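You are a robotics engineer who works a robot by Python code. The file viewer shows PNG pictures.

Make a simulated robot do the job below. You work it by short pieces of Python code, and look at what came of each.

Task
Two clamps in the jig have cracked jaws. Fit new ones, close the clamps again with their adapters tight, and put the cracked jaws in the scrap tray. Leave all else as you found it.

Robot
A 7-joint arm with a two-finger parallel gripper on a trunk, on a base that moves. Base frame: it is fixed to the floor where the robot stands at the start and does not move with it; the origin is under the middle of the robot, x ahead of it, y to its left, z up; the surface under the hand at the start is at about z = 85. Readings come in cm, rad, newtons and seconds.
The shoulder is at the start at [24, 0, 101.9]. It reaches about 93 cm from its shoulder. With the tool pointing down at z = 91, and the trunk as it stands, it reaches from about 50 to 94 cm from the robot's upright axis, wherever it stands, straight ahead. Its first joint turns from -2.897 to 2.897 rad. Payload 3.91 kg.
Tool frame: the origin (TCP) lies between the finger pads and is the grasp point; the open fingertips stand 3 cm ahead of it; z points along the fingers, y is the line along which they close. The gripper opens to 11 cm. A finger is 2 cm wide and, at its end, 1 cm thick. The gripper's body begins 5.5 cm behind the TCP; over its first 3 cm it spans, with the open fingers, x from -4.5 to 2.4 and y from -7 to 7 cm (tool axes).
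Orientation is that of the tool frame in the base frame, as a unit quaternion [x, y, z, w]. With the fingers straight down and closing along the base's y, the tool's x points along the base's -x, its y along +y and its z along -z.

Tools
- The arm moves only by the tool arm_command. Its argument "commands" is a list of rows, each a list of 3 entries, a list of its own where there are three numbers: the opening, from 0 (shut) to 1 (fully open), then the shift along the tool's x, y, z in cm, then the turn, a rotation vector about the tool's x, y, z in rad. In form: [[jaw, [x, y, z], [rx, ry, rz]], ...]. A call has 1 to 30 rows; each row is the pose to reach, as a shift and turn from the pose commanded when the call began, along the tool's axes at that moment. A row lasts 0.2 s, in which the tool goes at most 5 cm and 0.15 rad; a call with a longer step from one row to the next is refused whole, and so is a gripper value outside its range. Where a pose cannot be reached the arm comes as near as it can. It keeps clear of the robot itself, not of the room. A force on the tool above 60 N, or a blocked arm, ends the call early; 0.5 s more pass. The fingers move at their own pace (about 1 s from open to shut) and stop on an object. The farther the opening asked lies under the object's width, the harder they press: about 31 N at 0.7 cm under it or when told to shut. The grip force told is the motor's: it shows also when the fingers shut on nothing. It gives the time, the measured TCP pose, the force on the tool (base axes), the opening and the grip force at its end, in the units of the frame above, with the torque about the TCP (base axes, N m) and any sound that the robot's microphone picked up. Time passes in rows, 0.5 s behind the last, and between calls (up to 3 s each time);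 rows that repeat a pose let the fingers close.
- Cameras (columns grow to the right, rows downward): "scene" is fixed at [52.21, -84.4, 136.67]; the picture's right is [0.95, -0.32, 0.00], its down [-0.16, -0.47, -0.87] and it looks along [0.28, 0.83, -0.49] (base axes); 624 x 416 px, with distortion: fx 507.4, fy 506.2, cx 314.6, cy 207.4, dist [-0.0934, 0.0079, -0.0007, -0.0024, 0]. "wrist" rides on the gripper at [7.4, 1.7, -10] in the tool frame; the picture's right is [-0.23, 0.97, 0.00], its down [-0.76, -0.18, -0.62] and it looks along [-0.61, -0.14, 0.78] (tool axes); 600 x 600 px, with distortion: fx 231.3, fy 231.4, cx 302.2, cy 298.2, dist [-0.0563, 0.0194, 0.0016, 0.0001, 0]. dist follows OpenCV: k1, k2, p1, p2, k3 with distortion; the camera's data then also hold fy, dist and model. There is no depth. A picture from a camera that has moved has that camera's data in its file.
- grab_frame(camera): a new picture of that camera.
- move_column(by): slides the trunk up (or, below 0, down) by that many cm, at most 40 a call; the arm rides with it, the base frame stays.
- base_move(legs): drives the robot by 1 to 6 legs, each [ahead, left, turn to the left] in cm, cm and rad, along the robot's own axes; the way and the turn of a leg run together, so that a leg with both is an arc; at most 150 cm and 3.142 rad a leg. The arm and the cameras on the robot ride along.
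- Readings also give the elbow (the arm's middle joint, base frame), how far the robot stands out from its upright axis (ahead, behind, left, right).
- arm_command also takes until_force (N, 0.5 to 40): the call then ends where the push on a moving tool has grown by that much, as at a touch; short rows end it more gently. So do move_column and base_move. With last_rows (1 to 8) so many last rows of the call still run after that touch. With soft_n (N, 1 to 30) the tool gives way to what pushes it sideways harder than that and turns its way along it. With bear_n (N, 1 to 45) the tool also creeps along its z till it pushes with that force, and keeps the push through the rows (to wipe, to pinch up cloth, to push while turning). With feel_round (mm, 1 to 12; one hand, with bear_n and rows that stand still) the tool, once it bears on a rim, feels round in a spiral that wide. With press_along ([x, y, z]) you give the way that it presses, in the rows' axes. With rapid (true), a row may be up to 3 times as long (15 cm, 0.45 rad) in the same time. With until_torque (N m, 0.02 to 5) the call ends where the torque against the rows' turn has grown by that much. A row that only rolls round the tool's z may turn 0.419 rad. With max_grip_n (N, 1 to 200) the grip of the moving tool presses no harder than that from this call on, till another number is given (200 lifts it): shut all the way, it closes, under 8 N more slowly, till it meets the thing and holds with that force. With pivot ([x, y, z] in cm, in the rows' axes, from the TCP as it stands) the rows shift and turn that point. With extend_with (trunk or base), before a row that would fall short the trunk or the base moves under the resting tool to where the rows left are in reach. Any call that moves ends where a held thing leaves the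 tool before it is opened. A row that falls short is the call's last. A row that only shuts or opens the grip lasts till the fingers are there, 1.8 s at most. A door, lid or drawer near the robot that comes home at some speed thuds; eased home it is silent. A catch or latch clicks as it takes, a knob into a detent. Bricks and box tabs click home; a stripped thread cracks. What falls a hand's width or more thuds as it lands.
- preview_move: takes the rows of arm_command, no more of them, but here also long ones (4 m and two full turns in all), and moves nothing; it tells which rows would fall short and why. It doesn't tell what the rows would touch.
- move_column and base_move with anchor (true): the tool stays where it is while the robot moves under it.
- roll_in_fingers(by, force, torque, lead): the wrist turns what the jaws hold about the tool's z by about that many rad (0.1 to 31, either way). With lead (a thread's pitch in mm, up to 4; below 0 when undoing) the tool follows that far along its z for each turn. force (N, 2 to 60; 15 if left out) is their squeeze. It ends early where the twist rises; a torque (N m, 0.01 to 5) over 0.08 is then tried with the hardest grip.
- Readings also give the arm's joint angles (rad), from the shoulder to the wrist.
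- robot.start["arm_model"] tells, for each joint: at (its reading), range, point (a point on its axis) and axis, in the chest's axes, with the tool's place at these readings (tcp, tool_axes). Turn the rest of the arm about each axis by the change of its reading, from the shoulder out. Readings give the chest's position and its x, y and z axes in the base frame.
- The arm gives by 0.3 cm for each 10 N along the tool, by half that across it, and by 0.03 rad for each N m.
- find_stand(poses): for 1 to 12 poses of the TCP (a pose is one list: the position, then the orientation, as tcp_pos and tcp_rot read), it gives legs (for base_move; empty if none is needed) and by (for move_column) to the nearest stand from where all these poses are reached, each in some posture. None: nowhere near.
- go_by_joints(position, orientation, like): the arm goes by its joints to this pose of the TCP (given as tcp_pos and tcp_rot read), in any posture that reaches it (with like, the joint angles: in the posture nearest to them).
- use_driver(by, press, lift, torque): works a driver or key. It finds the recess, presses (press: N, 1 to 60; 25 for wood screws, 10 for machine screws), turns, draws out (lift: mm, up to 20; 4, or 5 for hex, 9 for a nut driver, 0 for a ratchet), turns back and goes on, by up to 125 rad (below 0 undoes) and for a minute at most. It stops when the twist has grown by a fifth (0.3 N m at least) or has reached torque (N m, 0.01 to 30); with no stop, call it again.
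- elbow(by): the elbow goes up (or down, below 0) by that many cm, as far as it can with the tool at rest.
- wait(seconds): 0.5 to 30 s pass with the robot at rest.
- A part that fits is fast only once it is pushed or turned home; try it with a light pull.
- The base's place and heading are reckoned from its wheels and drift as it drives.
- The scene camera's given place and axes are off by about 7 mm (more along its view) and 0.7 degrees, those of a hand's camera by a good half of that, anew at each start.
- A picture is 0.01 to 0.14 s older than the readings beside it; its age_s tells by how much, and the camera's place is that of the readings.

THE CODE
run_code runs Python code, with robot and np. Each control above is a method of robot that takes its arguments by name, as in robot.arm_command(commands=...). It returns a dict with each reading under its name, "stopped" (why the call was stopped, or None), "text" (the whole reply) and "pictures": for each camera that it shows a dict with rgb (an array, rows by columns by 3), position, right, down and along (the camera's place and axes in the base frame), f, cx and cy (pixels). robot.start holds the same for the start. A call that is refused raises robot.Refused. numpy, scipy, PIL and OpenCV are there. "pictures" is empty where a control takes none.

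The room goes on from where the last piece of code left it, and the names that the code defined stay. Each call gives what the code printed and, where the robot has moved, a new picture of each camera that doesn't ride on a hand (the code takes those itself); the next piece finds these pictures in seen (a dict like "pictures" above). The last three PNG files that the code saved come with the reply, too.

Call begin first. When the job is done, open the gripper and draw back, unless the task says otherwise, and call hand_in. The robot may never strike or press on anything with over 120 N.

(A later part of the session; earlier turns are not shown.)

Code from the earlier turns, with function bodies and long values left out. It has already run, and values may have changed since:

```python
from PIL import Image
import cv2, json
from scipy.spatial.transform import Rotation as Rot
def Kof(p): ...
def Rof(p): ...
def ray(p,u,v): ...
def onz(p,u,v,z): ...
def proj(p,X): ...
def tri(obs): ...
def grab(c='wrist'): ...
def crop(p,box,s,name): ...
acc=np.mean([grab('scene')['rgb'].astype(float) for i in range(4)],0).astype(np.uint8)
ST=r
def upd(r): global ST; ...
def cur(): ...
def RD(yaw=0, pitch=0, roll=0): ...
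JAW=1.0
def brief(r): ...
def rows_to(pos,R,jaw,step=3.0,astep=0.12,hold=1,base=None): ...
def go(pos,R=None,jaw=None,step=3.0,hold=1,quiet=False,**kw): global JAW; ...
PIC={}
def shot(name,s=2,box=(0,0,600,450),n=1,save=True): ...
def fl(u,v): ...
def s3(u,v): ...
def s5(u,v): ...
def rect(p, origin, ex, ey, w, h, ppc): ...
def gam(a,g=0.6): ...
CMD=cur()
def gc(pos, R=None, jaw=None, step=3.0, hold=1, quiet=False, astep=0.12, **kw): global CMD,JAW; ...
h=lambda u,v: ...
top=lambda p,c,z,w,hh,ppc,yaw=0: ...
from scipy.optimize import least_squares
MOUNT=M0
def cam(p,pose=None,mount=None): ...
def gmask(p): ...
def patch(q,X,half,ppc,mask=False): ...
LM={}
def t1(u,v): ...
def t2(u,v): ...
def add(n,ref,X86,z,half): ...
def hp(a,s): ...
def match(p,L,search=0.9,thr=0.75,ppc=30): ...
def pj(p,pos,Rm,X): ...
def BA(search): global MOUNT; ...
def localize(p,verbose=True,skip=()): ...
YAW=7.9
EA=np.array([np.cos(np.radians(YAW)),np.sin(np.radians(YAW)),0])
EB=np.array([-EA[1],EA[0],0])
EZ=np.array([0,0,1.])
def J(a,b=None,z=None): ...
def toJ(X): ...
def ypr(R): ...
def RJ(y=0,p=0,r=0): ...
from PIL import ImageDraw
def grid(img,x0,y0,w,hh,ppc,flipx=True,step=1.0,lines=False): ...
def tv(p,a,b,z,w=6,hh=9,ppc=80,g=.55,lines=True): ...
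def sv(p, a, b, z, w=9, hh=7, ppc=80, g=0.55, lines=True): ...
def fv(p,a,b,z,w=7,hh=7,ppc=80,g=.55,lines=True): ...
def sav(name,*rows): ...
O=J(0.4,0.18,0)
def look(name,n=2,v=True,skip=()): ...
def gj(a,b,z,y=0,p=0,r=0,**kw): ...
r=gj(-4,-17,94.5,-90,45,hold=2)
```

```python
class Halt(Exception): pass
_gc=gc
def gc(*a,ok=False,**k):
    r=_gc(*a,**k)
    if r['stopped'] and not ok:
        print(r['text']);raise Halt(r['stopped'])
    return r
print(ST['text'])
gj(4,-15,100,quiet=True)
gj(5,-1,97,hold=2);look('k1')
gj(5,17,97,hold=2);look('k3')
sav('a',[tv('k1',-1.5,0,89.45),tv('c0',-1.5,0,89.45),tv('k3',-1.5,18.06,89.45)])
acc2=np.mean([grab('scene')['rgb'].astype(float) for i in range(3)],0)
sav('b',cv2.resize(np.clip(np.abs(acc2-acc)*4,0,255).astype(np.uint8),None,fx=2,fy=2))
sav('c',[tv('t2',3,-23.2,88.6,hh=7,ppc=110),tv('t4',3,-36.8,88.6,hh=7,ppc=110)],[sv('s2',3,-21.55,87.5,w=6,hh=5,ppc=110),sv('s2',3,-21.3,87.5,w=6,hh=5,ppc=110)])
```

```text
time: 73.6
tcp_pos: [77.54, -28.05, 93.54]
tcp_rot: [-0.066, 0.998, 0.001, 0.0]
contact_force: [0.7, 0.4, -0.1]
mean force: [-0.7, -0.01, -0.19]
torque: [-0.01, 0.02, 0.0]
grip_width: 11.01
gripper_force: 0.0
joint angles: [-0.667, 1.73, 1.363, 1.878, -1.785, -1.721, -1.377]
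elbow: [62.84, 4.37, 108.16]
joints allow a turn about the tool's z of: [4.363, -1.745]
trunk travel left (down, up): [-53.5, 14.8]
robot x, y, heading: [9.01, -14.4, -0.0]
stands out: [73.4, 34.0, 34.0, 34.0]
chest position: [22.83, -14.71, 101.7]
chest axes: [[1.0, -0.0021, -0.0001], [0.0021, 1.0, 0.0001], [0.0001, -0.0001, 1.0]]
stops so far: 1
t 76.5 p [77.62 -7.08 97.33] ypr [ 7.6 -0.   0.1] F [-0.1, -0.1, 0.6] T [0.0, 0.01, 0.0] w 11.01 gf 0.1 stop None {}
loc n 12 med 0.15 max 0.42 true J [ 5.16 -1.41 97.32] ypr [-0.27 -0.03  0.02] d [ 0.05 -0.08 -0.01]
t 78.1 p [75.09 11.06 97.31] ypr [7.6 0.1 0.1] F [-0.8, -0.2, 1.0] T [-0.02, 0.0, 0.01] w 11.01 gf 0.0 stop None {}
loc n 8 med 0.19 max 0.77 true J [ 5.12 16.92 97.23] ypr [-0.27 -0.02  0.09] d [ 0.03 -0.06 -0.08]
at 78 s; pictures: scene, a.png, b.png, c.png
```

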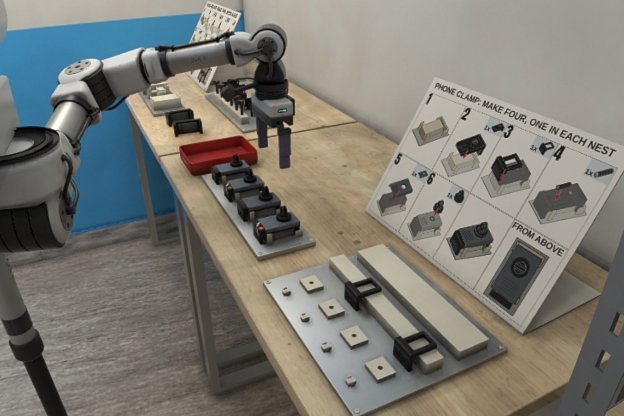

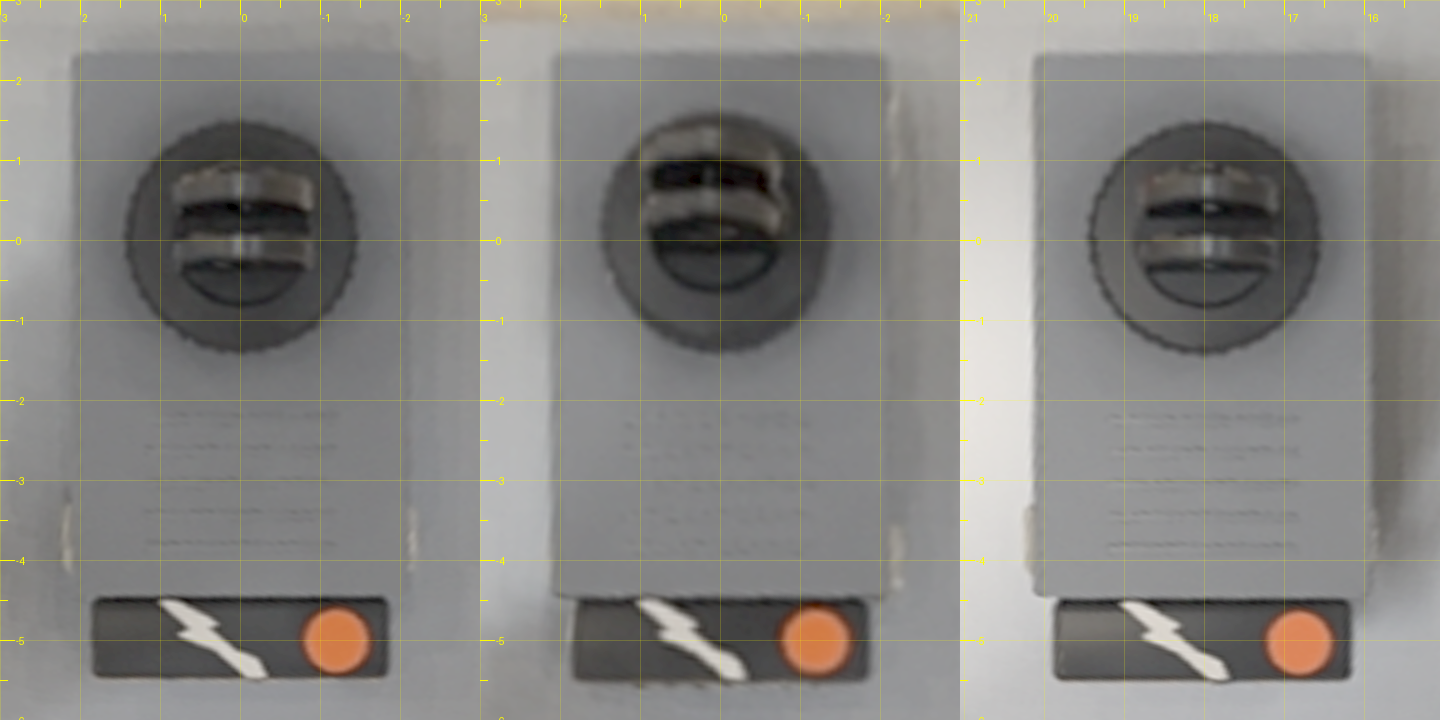

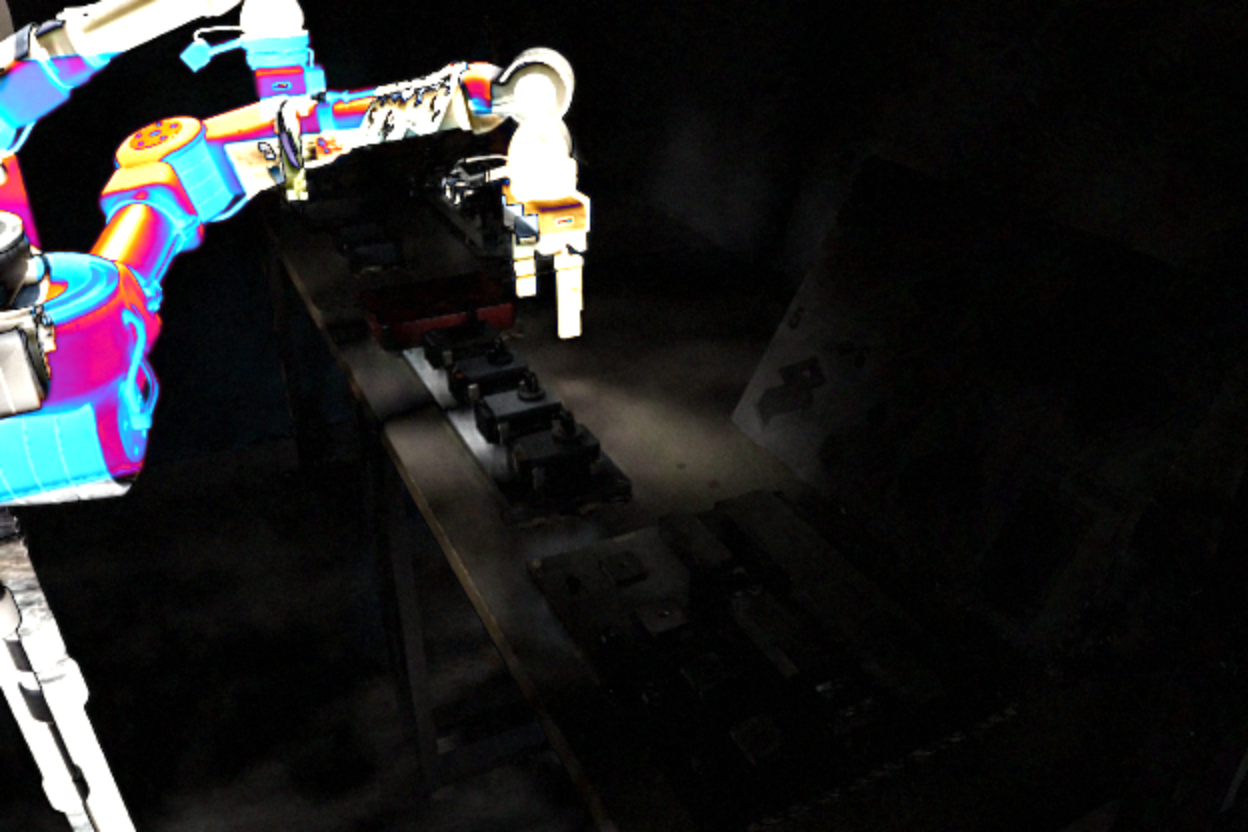

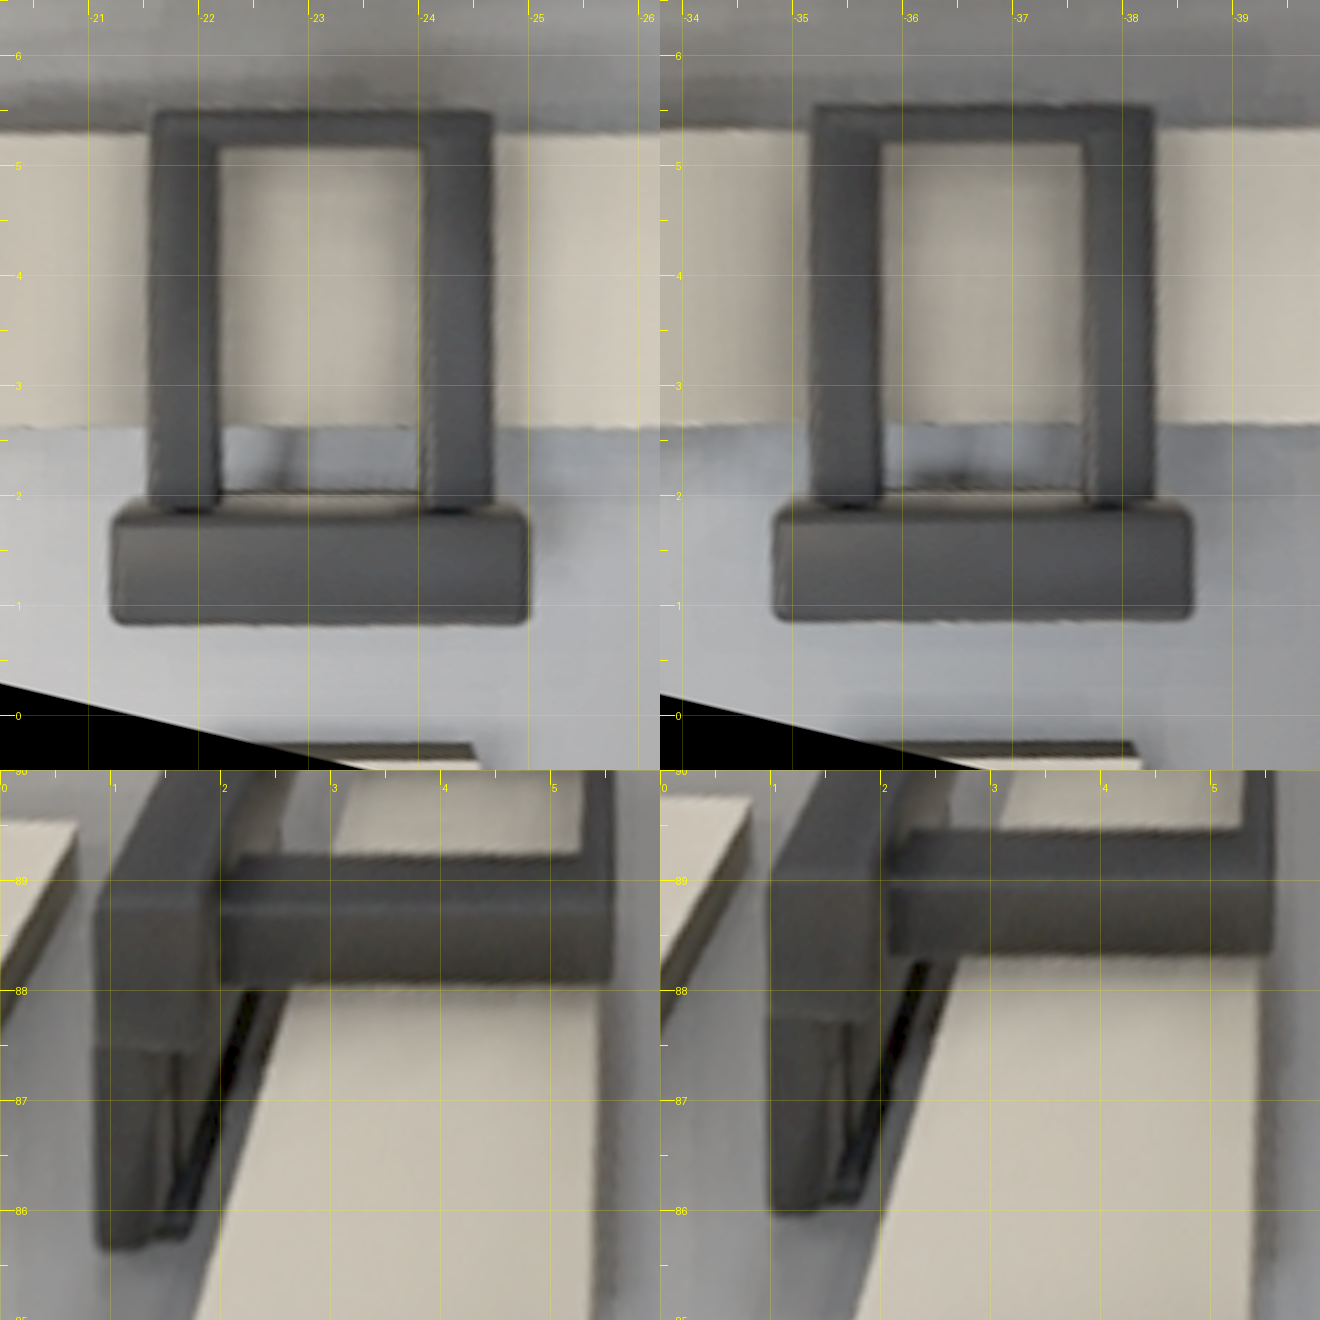

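```python
AM=robot.start['arm_model']
def fk(q,chest):
    pts=[np.array(x,float) for x in AM['point']]+[np.array(AM['tcp'])];ax=[np.array(x,float) for x in AM['axis']]
    for i in range(7):
        R=Rot.from_rotvec(ax[i]/np.linalg.norm(ax[i])*(q[i]-AM['at'][i]))
        for k in range(i+1,8): pts[k]=pts[i]+R.apply(pts[k]-pts[i])
        for k in range(i+1,7): ax[k]=R.apply(ax[k])
    return np.array(pts)+chest
print(fk([-0.857, 1.269, 1.114, 1.969, -1.745, -1.365, 0.361],np.array([22.8,-14.7,101.8])).round(1))
gj(8,9,99,quiet=True)
def grip(w,n=1,**kw):
    global JAW
    JAW=float(np.clip(w/11.0,0,1))
    r=upd(robot.arm_command(commands=[[JAW,[0,0,0],[0,0,0]]]*n,**kw));brief(r);return r
ims=[]
for w in (8,5,2.8,0):
    r=grip(w,3);p=shot('f%g'%w,save=False,n=3);p['w']=r['grip_width']
    q=cam(p,(np.zeros(3),Rot.identity()))
    ims.append(grid(gam(rect(q,[1.0,0,0],[0,1,0],[0,0,-1],11,9,70),.55),0,0,11,9,70,flipx=False,lines=True))
sav('a',ims[:2],ims[2:])
grip(6)
crop(PIC['f2.8'],(200,180,420,380),6,'b.png')
```

```text
[[ 32.8 -14.7 111.8]
 [ 32.8 -14.7 101.8]
 [ 39.6  -6.9  98.6]
 [ 58.    9.6  92.6]
 [ 66.4   2.8  98. ]
 [ 77.7 -15.1 110.3]
 [ 78.4 -20.  105.4]
 [ 79.8 -29.5  95.9]]
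t 80.4 p [79.29  3.46 99.39] ypr [7.7 0.1 0.2] F [0.9, 0.4, 0.2] T [-0.03, -0.02, 0.03] w 7.97 gf 0.1 stop None {}
t 81.6 p [79.29  3.46 99.39] ypr [7.7 0.1 0.2] F [-0.1, 0.0, -0.4] T [0.0, -0.02, 0.02] w 5.01 gf 0.0 stop None {}
t 83.0 p [79.29  3.46 99.39] ypr [7.7 0.1 0.2] F [-0.7, -0.3, 0.5] T [0.01, 0.01, -0.05] w 2.78 gf 0.0 stop None {}
t 84.2 p [79.29  3.46 99.39] ypr [7.7 0.1 0.2] F [-0.1, -0.4, -1.3] T [-0.01, 0.04, -0.01] w 0.0 gf 24.6 stop None {}
t 85.2 p [79.29  3.46 99.39] ypr [7.7 0.1 0.2] F [-0.6, -0.3, -0.1] T [0.04, 0.03, 0.0] w 5.98 gf 0.1 stop None {}
at 85 s; pictures: scene, a.png, b.png
```

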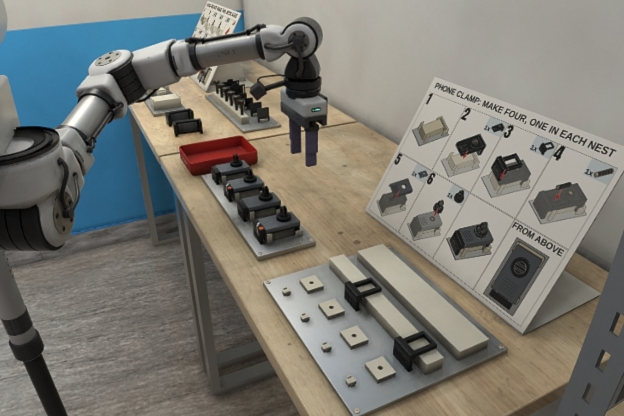

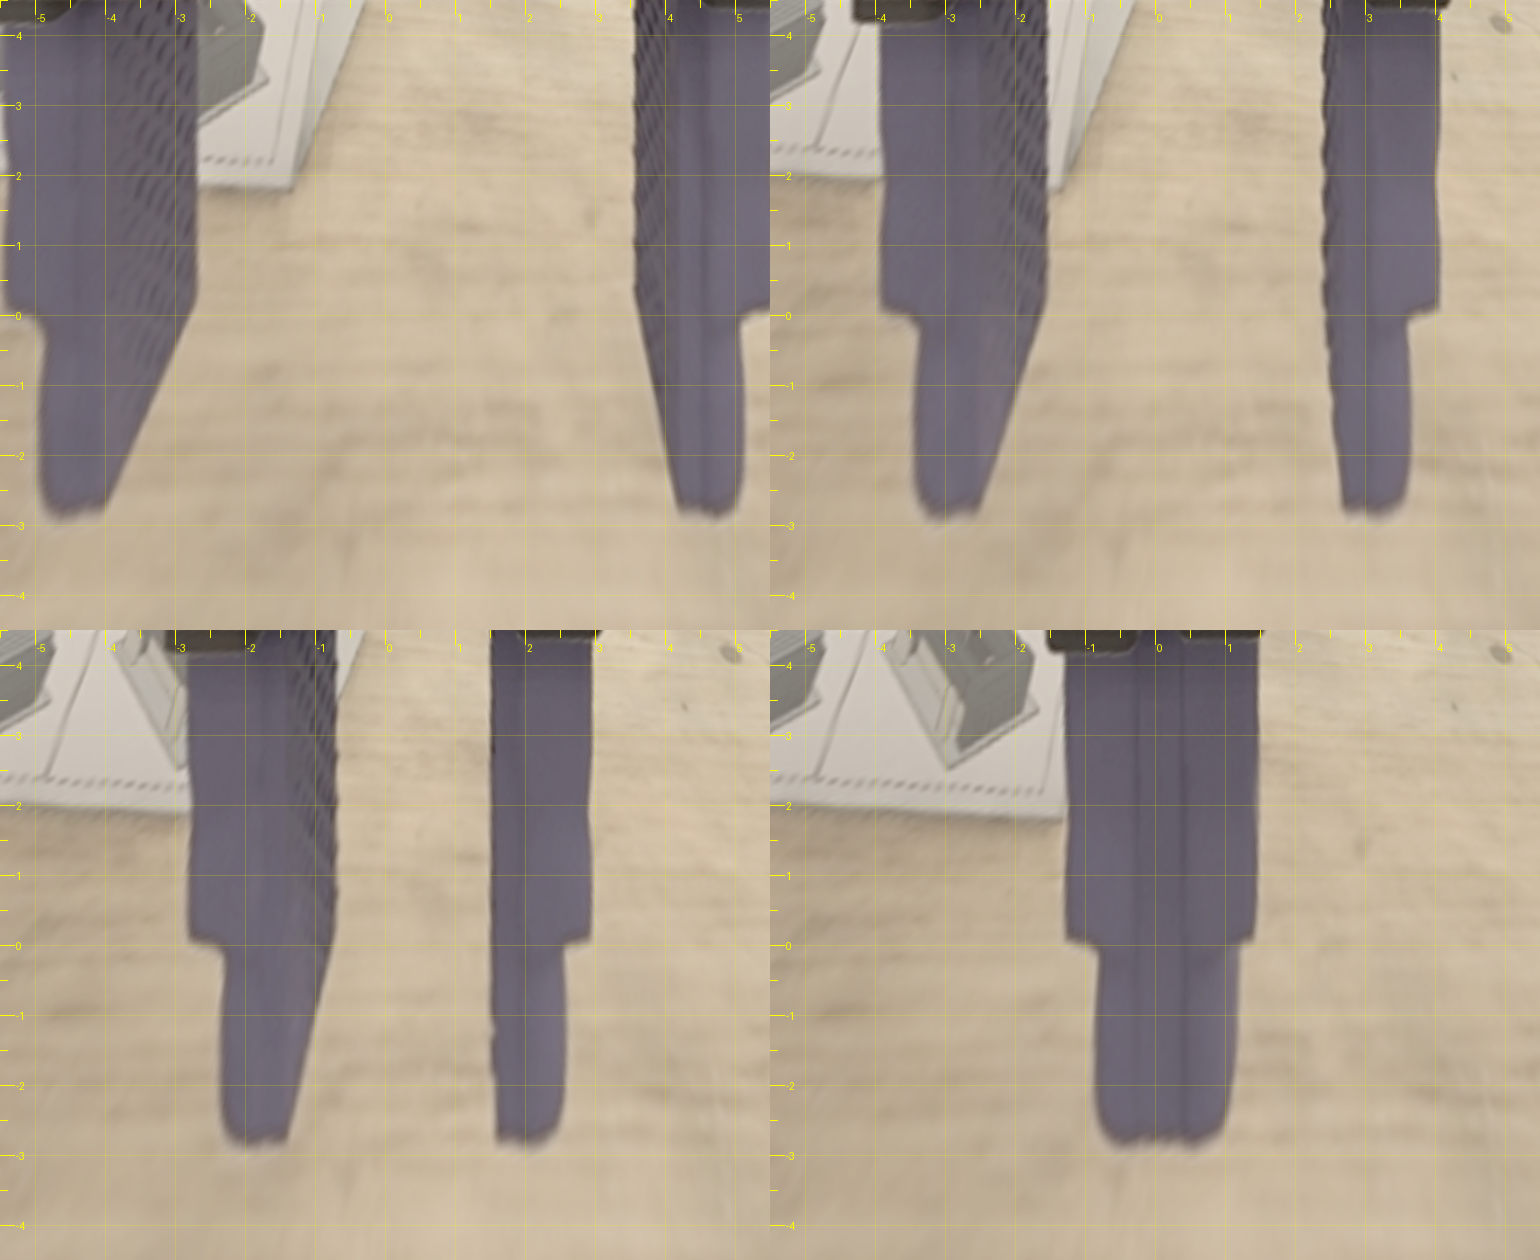

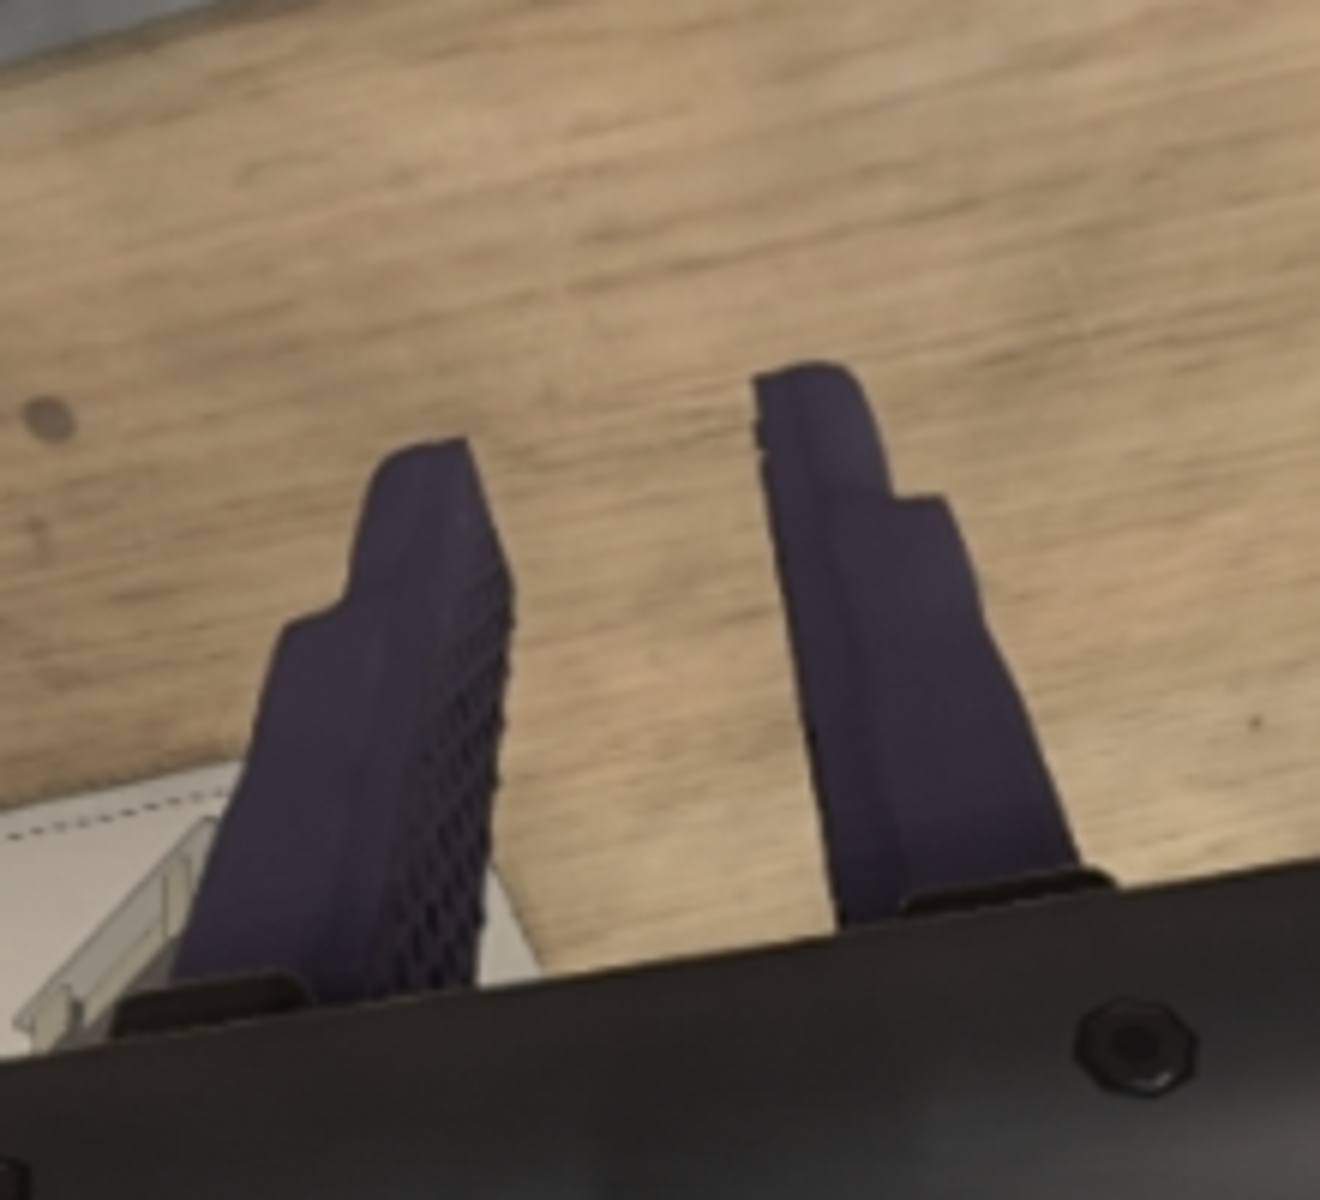

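```python
def rel(d,rv=(0,0,0),n=1,hold=0,frame='J',jaw=None,show=True,**kw):
    # relative move; d in jig axes
    global CMD,JAW
    if jaw is not None: JAW=jaw
    dw=d[0]*EA+d[1]*EB+d[2]*EZ; Rn=Rot.from_rotvec(rv[0]*EA+rv[1]*EB+rv[2]*EZ)*CMD[1]
    dt=CMD[1].inv().apply(dw);rt=(CMD[1].inv()*Rn).as_rotvec()
    rows=[[JAW,(dt*i/n).tolist(),(rt*i/n).tolist()] for i in range(1,n+1)];rows+=[rows[-1]]*hold
    r=upd(robot.arm_command(commands=rows,**kw))
    CMD=(CMD[0]+dw,Rn) if not r['stopped'] and not any(k in kw for k in('bear_n','soft_n')) else cur()
    if show: bj(r)
    return r
def vJ(v): v=np.array(v,float);return np.array([v@EA,v@EB,v[2]]).round(2)
KNOWN={'stopped','text','pictures','time','tcp_pos','tcp_rot','contact_force','mean force','torque','grip_width','gripper_force','joint angles','elbow',"joints allow a turn about the tool's z of",'trunk travel left (down, up)','robot x, y, heading','stands out','chest position','chest axes','stops so far'}
def bj(r):
    print('t',r['time'],'J',toJ(r['tcp_pos']).round(2),'ypr',ypr(Rot.from_quat(r['tcp_rot'])).round(1),'F',vJ(r.get('mean force',r['contact_force'])),'m' if 'mean force' in r else '','T',vJ(r['torque']),'w',r['grip_width'],'gf',r['gripper_force'],'elb',r['elbow'][2],'' if not r['stopped'] else 'STOP '+r['stopped'],{k:v for k,v in r.items() if k not in KNOWN} or '')
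brief=bj
def wait(s=1): r=upd(robot.wait(seconds=s));bj(r);return r
gj(8.5,-4,92,jaw=2/11,hold=2);look('x0');wait(1)
gj(8.5,-4,88.8,hold=2);look('x0')
r=rel((0,0,-1.4),n=14,until_force=2.5);print(r['text'])
wait(1);look('x1')
```

```text
t 86.9 J [ 8.79 -4.41 92.15] ypr [-0.2 -0.1  0.2] F [ 0.23  0.12 -0.37] m T [-0.   -0.01  0.01] w 1.96 gf 0.1 elb 110.12  
loc n 6 med 0.18 max 0.52 true J [ 8.74 -4.35 92.04] ypr [-0.24 -0.14  0.25] d [-0.06  0.05 -0.11]
t 87.9 J [ 8.78 -4.38 92.17] ypr [-0.2 -0.1  0.2] F [0.05 0.13 0.01] m T [ 0.01  0.01 -0.02] w 1.96 gf 0.1 elb 110.12  
t 88.8 J [ 8.74 -4.12 88.89] ypr [-0.2 -0.1  0.2] F [ 0.1  -0.27 -0.06] m T [0.   0.03 0.01] w 1.96 gf 0.1 elb 108.2  
loc n 4 med 0.1 max 0.19 true J [ 8.8  -4.23 88.94] ypr [-0.2  -0.11  0.27] d [ 0.07 -0.1   0.05]
t 91.7 J [ 8.74 -4.08 87.95] ypr [-0.2 -0.1  0.2] F [0.82 0.8  0.3 ]  T [-0.02  0.    0.03] w 1.96 gf 0.0 elb 107.82 STOP stopped in row 12: the force on the tool changed by as much as was asked; the commanded pose now lies on the row's line, as far along as the tool got {'stopped in row 12': "the force on the tool changed by as much as was asked; the commanded pose now lies on the row's line, as far along as the tool got"}
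time: 91.7
tcp_pos: [81.59, -9.31, 87.95]
tcp_rot: [-0.067, 0.998, 0.002, -0.001]
contact_force: [0.7, 0.9, 0.3]
torque: [-0.02, 0.0, 0.03]
grip_width: 1.96
gripper_force: 0.0
joint angles: [-1.038, 1.728, 1.529, 1.831, -1.733, -1.574, -0.932]
elbow: [54.02, 14.06, 107.82]
joints allow a turn about the tool's z of: [3.84, -2.094]
trunk travel left (down, up): [-53.7, 14.6]
robot x, y, heading: [9.0, -14.4, -0.0]
stands out: [77.9, 34.0, 35.9, 34.0]
chest position: [22.81, -14.75, 102.17]
chest axes: [[1.0, -0.002, 0.0], [0.002, 1.0, 0.0], [0.0, 0.0, 1.0]]
stops so far: 1
stopped in row 12: the force on the tool changed by as much as was asked; the commanded pose now lies on the row's line, as far along as the tool got
t 92.7 J [ 8.78 -4.01 87.97] ypr [-0.2 -0.1  0.2] F [ 0.02 -0.16  0.36] m T [-0.03 -0.02 -0.02] w 1.96 gf 0.0 elb 107.82  
loc n 4 med 0.12 max 0.15 true J [ 8.82 -4.06 87.98] ypr [-0.2  -0.11  0.3 ] d [ 0.05 -0.05  0.01]
at 93 s; pictures: scene
```

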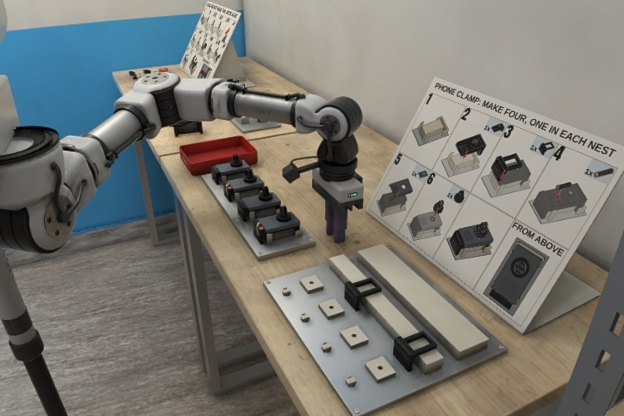

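```python
TIP=2.85
LM['dot1_']=dict(LM['dot1']);LM.pop('dot1_')
def servo(a,b,z,y=0,p=0,r=0,tol=.025,it=4,name='sv',skip=(),usez=True):
    global CMD
    T=np.array([a,b,z]);RT=RJ(y,p,r)
    for i in range(it):
        P=look(name,skip=skip);tp,tR=P['true']
        e=T-toJ(tp);er=(RT*tR.inv()).as_rotvec();er=np.array([er@EA,er@EB,er[2]])
        if not usez: e[2]=0
        if (np.abs(e).max()<tol and np.abs(er).max()<.003) or i==it-1: break
        assert np.abs(e).max()<.8
        rr=rel(e,er,hold=2,show=False)
        if rr['stopped']: raise Halt(rr['text'])
    return P
rel((0,0,8),n=4)
gj(0,0,96.5,jaw=4.2/11,hold=2)
servo(0,0,96.5)
rel((0,0,-3.5),n=4,hold=2)
P=servo(0,0,93.0)
crop(P,(200,130,420,330),5,'a.png')
```

```text
t 93.9 J [ 8.65 -4.02 96.19] ypr [-0.2 -0.1  0.2] F [-0.61 -0.02  0.4 ]  T [ 0.02 -0.    0.  ] w 1.96 gf 0.0 elb 111.68  
t 95.2 J [ 0.04  0.13 96.4 ] ypr [ 0.2 -0.  -0.3] F [-0.35 -0.13 -0.01] m T [-0.01  0.03 -0.02] w 4.21 gf 0.0 elb 111.36  
loc n 11 med 0.07 max 0.25 true J [ 0.02  0.05 96.43] ypr [ 0.22  0.04 -0.31] d [-0.01 -0.09  0.03]
loc n 11 med 0.07 max 0.21 true J [-0.02 -0.06 96.59] ypr [ 0.24 -0.13 -0.22] d [-0.01 -0.06 -0.13]
loc n 11 med 0.06 max 0.2 true J [ 0.02  0.01 96.48] ypr [-0.27  0.13  0.25] d [ 0.03  0.04 -0.02]
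loc n 11 med 0.09 max 0.24 true J [-0.07 -0.12 96.57] ypr [-0.27  0.18  0.2 ] d [ 0.13 -0.07  0.05]
t 98.6 J [-0.01  0.02 93.19] ypr [-0.2  0.   0.2] F [ 0.09  0.05 -0.28] m T [ 0.04 -0.03  0.03] w 4.21 gf 0.1 elb 109.76  
loc n 7 med 0.1 max 0.35 true J [-0.07  0.05 93.1 ] ypr [-0.23  0.06  0.2 ] d [-0.06  0.02 -0.09]
loc n 8 med 0.12 max 0.4 true J [ 0.03  0.02 93.01] ypr [ 0.26 -0.17 -0.24] d [ 0.09 -0.01 -0.1 ]
loc n 7 med 0.09 max 0.42 true J [-0.03 -0.08 93.  ] ypr [-0.27  0.14  0.19] d [ 0.05  0.05 -0.04]
loc n 8 med 0.13 max 0.4 true J [-0.03 -0.07 93.01] ypr [ 0.26 -0.12 -0.26] d [ 0.06  0.04 -0.04]
at 101 s; pictures: scene, a.png
```

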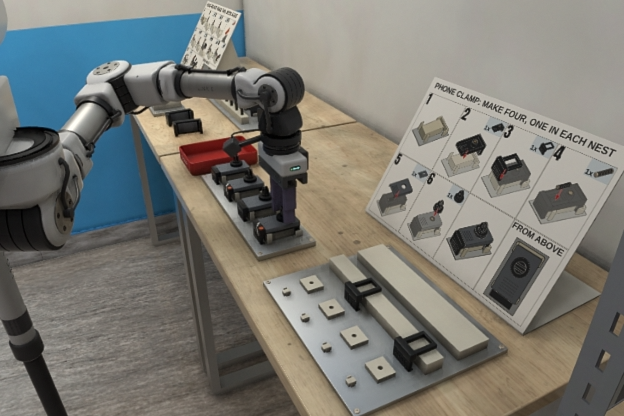

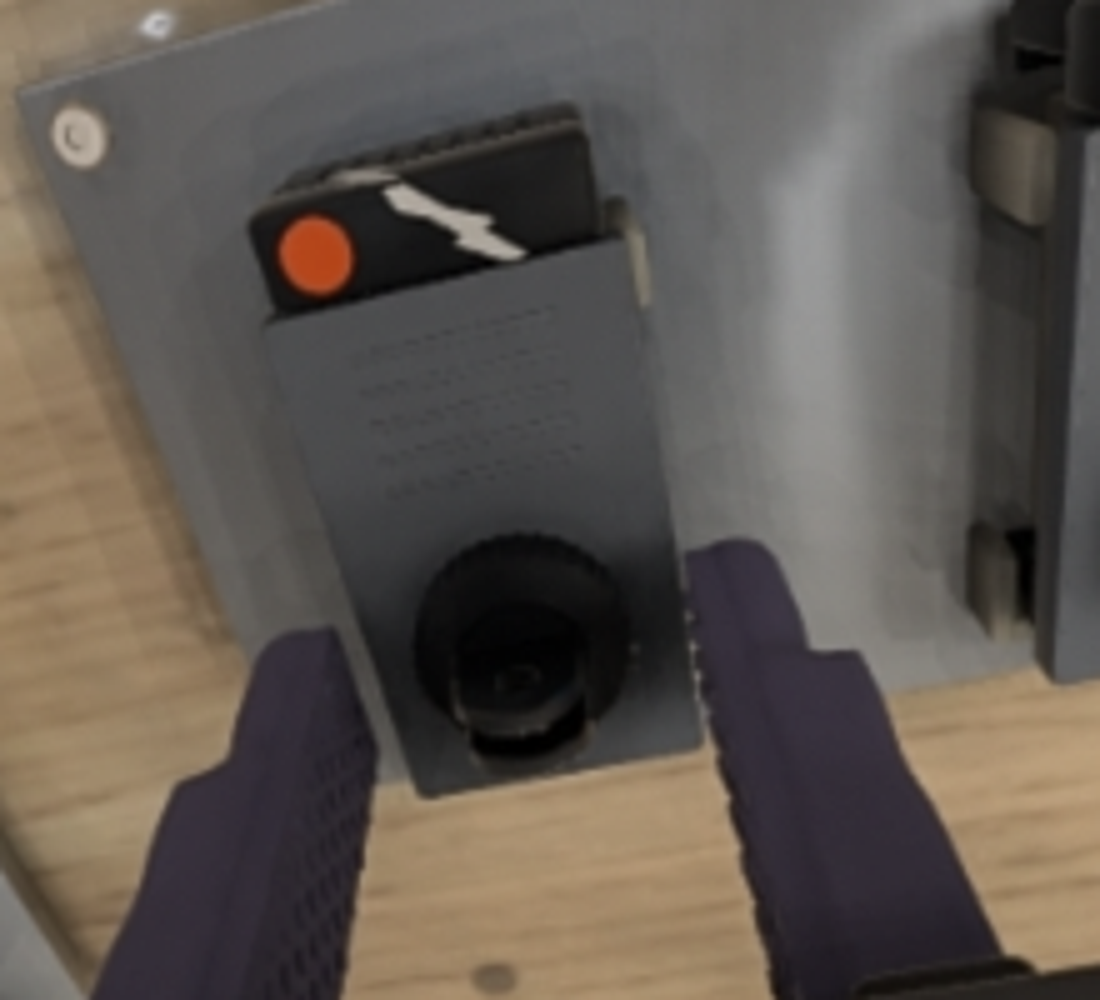

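```python
def servo(a,b,z,y=0,p=0,r=0,tol=.03,it=4,name='sv',skip=(),usez=True,gain=.9):
    global CMD
    T=np.array([a,b,z]);RT=RJ(y,p,r)
    for i in range(it):
        P=look(name,skip=skip);tp,tR=P['true']
        er=(RT*tR.inv()).as_rotvec();er=np.array([er@EA,er@EB,er[2]]);er[np.abs(er)<.0065]=0
        e=T-toJ(tp+tR.apply([0,0,TIP])-RT.apply([0,0,TIP])) if not er.any() else T-toJ(tp)
        if not usez: e[2]=0
        if (np.abs(e).max()<tol and not er.any()) or i==it-1: break
        assert np.abs(e).max()<.8
        rr=rel(e*gain,er*.7,hold=2,show=False)
        if rr['stopped']: raise Halt(rr['text'])
    print('  tip err',e.round(2))
    return P
servo(0,0,92.45,it=5)
wait(1)
grip(0,2,max_grip_n=200)
wait(1.5);P=look('g1')
crop(P,(200,130,420,330),5,'a.png')
```

```text
loc n 8 med 0.13 max 0.32 true J [-0.02 -0.07 93.01] ypr [ 0.26 -0.12 -0.26] d [ 0.06  0.04 -0.04]
loc n 8 med 0.1 max 0.43 true J [ 0.03  0.03 92.5 ] ypr [ 0.27 -0.15 -0.23] d [ 0.04 -0.12 -0.12]
loc n 8 med 0.14 max 0.36 true J [ 0.03  0.03 92.39] ypr [ 0.26 -0.16 -0.23] d [0.21 0.01 0.01]
loc n 8 med 0.12 max 0.4 true J [ 0.03  0.02 92.39] ypr [ 0.25 -0.15 -0.24] d [0.21 0.01 0.01]
loc n 8 med 0.14 max 0.39 true J [ 0.03  0.03 92.5 ] ypr [ 0.25 -0.16 -0.25] d [ 0.06 -0.12 -0.01]
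  tip err [-0.03 -0.02 -0.05]
t 104.5 J [-0.01  0.16 92.5 ] ypr [ 0.1 -0.1 -0.3] F [ 0.02 -0.07 -0.22] m T [-0.01  0.02 -0.03] w 4.21 gf 0.0 elb 109.51  
t 105.7 J [-0.01  0.14 92.52] ypr [ 0.1 -0.  -0.3] F [-0.   -0.51  0.11] m T [-0.04 -0.04 -0.02] w 2.64 gf 30.4 elb 109.51  
t 107.3 J [-0.01  0.14 92.52] ypr [ 0.1 -0.  -0.3] F [-0.31 -1.09  0.38] m T [-0.03 -0.03  0.01] w 2.64 gf 30.8 elb 109.51  
loc n 9 med 0.15 max 0.44 true J [ 0.02  0.   92.51] ypr [ 0.24 -0.06 -0.3 ] d [ 0.05 -0.13 -0.01]
at 108 s; pictures: scene, a.png
```

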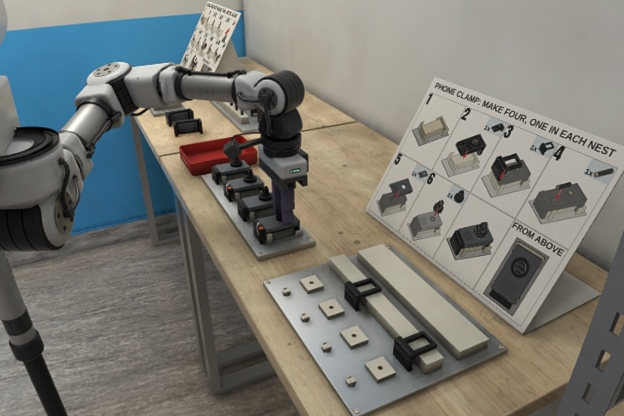

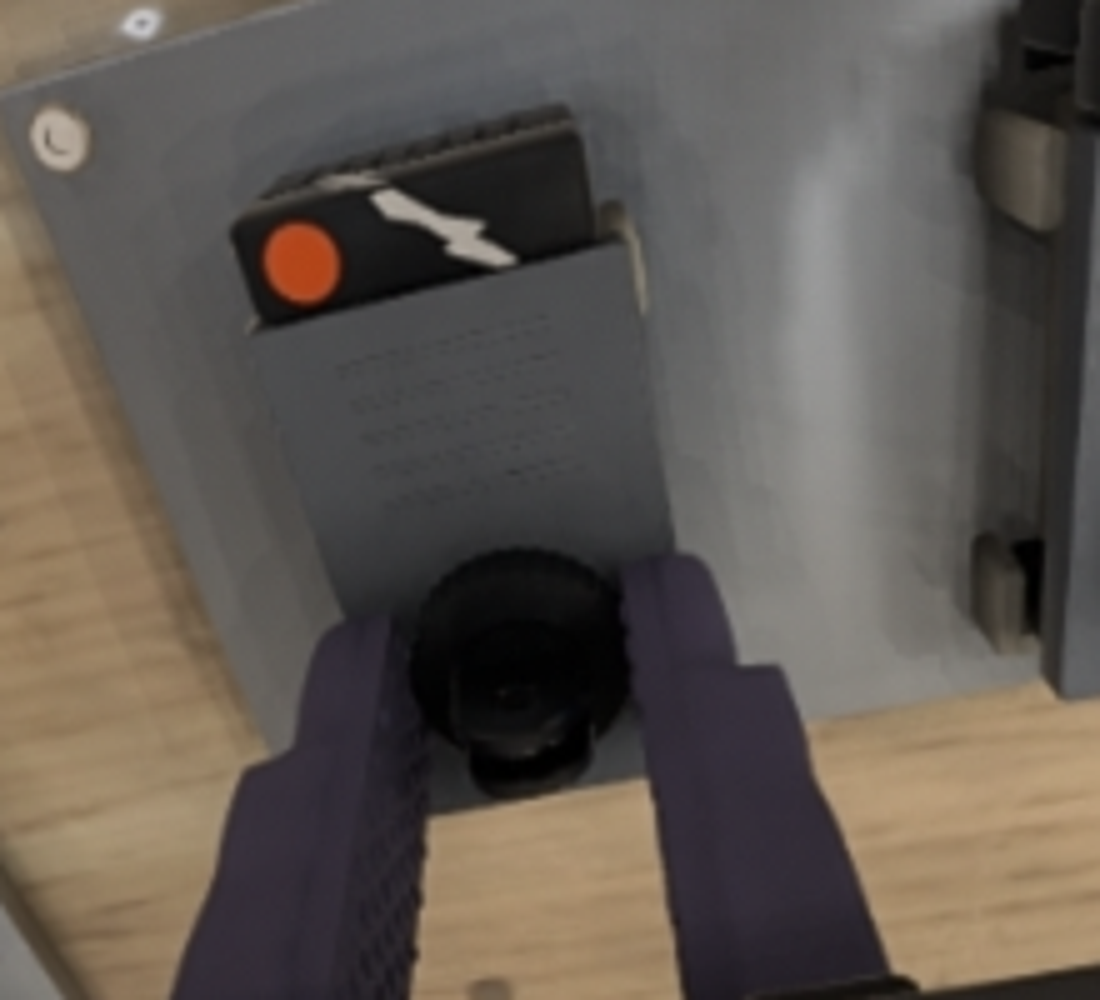

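```python
for i in range(8):
    r=rel((0,0,0.001),(0,0,0.035),n=1,hold=3)
    if r['stopped'] or abs(r['torque'][2])>0.9: break
P=look('g2',skip=('dot1',))
sav('a',[tv('g1',-1.5,0,89.45),tv('g2',-1.5,0,89.45)])
```

```text
t 108.9 J [-0.01  0.12 92.52] ypr [ 2.1 -0.  -0.3] F [ 0.17 -0.95  2.67] m T [-0.02 -0.04 -0.09] w 2.64 gf 31.4 elb 109.51  
t 109.9 J [ 0.02  0.11 92.52] ypr [ 4.  -0.5 -0.3] F [-0.97 -2.03  0.42] m T [-0.1   0.04 -0.09] w 2.64 gf 30.6 elb 109.65  
t 110.8 J [ 0.01  0.12 92.52] ypr [ 6.  -0.4 -0.2] F [-1.19 -2.8  -0.35] m T [-0.15  0.04 -0.1 ] w 2.64 gf 30.9 elb 110.07  
t 111.7 J [ 0.01  0.11 92.52] ypr [ 8.  -0.3 -0.2] F [-1.4  -2.43  2.09] m T [-0.14  0.09 -0.1 ] w 2.64 gf 31.0 elb 110.22  
t 112.7 J [-0.    0.14 92.52] ypr [10.  -0.2 -0.4] F [ 0.84 -3.92  2.73] m T [-0.16  0.01 -0.05] w 2.64 gf 30.9 elb 110.14  
t 113.6 J [-0.    0.13 92.52] ypr [11.9 -0.2 -0.3] F [-1.01 -3.32  1.96] m T [-0.16  0.11 -0.06] w 2.64 gf 30.7 elb 110.4  
t 114.6 J [ 0.01  0.13 92.53] ypr [14.2 -0.3 -0.2] F [ 1.14 -3.08  2.09] m T [-0.1   0.04 -0.01] w 2.64 gf 31.2 elb 110.56  
t 115.5 J [ 0.    0.12 92.52] ypr [16.1 -0.3 -0.2] F [ 0.1  -1.1   2.51] m T [-0.   -0.03 -0.07] w 2.64 gf 31.3 elb 110.57  
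loc n 4 med 0.23 max 0.31 true J [ 0.05  0.03 92.55] ypr [16.17 -0.31 -0.23] d [ 0.05 -0.08  0.03]
at 116 s; pictures: scene, a.png
```

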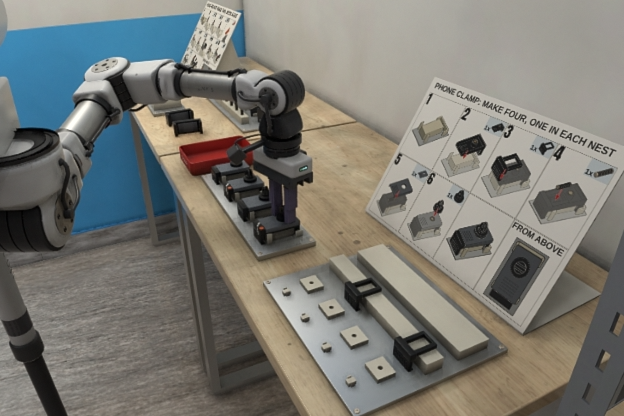

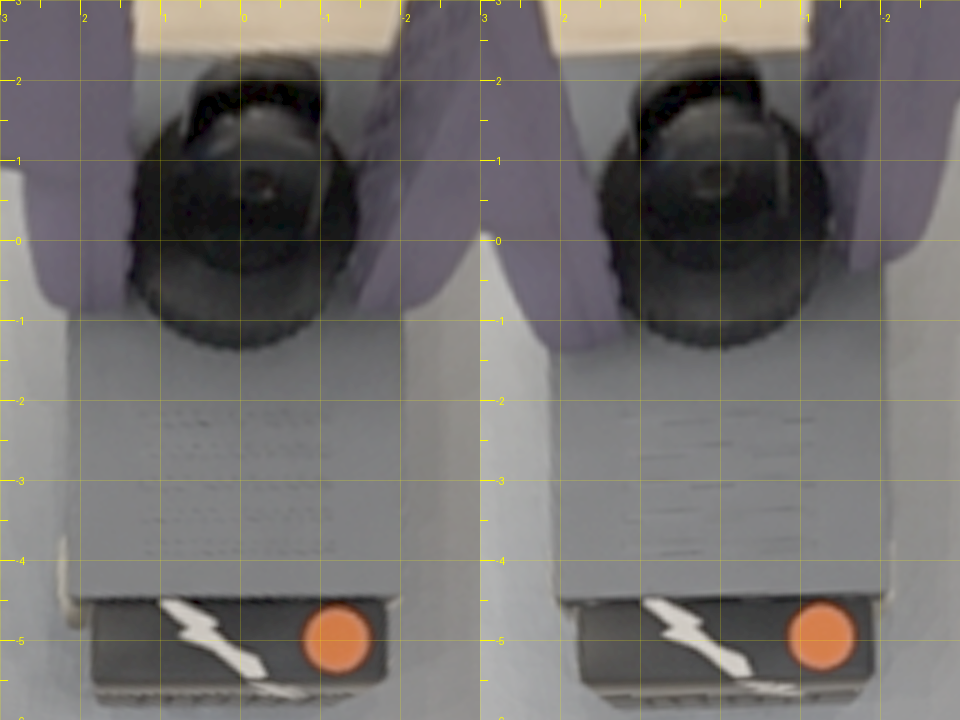

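```python
r=upd(robot.roll_in_fingers(by=-6.0,force=15,lead=-1.27));print(r['text']);CMD=cur()
P=look('g3',skip=('dot1',))
crop(P,(200,130,420,330),5,'a.png')
```

```text
time: 145.8
tcp_pos: [72.36, -6.54, 92.82]
tcp_rot: [-0.071, 0.997, -0.001, 0.001]
contact_force: [-0.8, 0.1, 0.7]
mean force: [-0.15, -0.14, -0.1]
torque: [0.03, 0.01, -0.05]
grip_width: 4.18
gripper_force: 0.0
joint angles: [-1.199, 1.489, 1.182, 2.094, -1.698, -1.944, -1.045]
elbow: [49.2, 17.58, 99.33]
trunk travel left (down, up): [-53.1, 15.2]
robot x, y, heading: [9.0, -14.4, -0.0]
stands out: [68.6, 34.0, 39.8, 34.0]
chest position: [22.78, -14.81, 101.16]
chest axes: [[1.0, -0.002, 0.0], [0.002, 1.0, 0.0], [0.0, 0.0, 1.0]]
stops so far: 1
fingers rolled: -6.004
strokes: 3
loc n 7 med 0.2 max 0.41 true J [ 0.01 -0.07 92.78] ypr [ 0.21  0.03 -0.17] d [ 0.03  0.   -0.04]
at 146 s; pictures: scene, a.png
```

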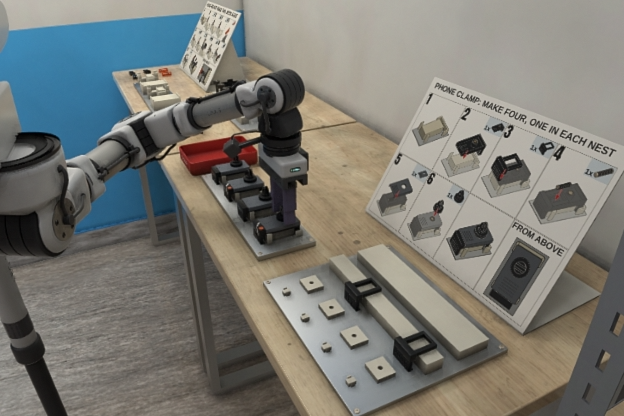

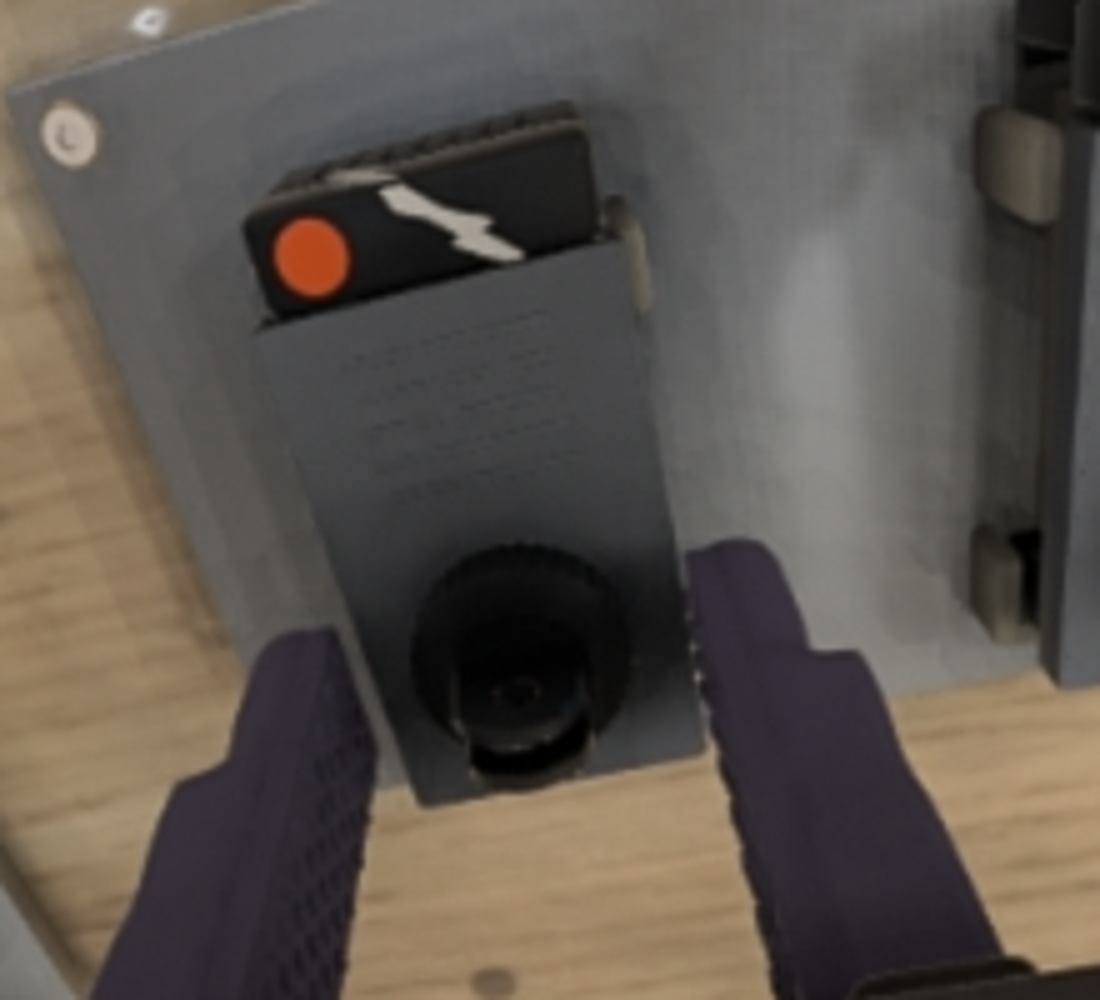

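```python
rel((0,0,4),n=3,hold=1)
r=upd(robot.move_column(by=10));bj(r);CMD=cur()
r=upd(robot.elbow(by=8));bj(r);print(r['joint angles']);CMD=cur()
gj(5,-1.3,97,hold=2);look('k1b',skip=('dot1',))
gj(-4,-1.3,96,hold=2);look('k1c',skip=('dot1',))
print(ST['joint angles'])
sav('a',[tv('k1',-1.5,0,89.45),tv('k1b',-1.5,0,89.45),tv('k1c',-1.5,0,89.45)],[fv('k1c',0,0,90.5),fv('k1c',-4.45,0,89)])
```

```text
t 146.9 J [-0.05 -0.06 96.77] ypr [ 0.2  0.1 -0.1] F [ 0.65  0.31 -0.3 ]  T [ 0.01 -0.03 -0.02] w 0.01 gf 23.8 elb 107.45  
t 148.8 J [  0.12  -0.13 106.73] ypr [ 0.2 -0.  -0.1] F [-0.76 -0.4   0.5 ]  T [-0.02 -0.02  0.  ] w 0.01 gf 23.8 elb 117.76  
t 149.7 J [  0.09  -0.01 106.84] ypr [0.2 0.1 0.1] F [-0.61 -0.02  0.2 ]  T [ 0.    0.02 -0.01] w 0.01 gf 24.0 elb 124.86  
[-1.311, 1.927, 1.342, 2.051, -1.99, -1.599, -0.93]
t 150.9 J [ 4.79 -1.31 97.29] ypr [ 0.2 -0.   0. ] F [ 0.58 -0.05 -0.47] m T [ 0.01 -0.   -0.01] w 0.01 gf 24.7 elb 120.21  
loc n 12 med 0.14 max 0.33 true J [ 4.94 -1.41 97.27] ypr [ 0.21 -0.02 -0.08] d [ 0.16 -0.08 -0.02]
t 152.4 J [-4.13 -1.68 95.91] ypr [ 0.2  0.1 -0. ] F [-0.05  0.06 -0.01] m T [-0.01  0.01 -0.05] w 0.01 gf 24.3 elb 120.63  
loc n 7 med 0.08 max 0.38 true J [-4.13 -1.62 95.98] ypr [ 0.24  0.12 -0.09] d [-0.01  0.06  0.07]
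[-1.332, 1.819, 1.536, 2.279, -1.782, -1.435, -1.082]
at 152 s; pictures: scene, a.png
```

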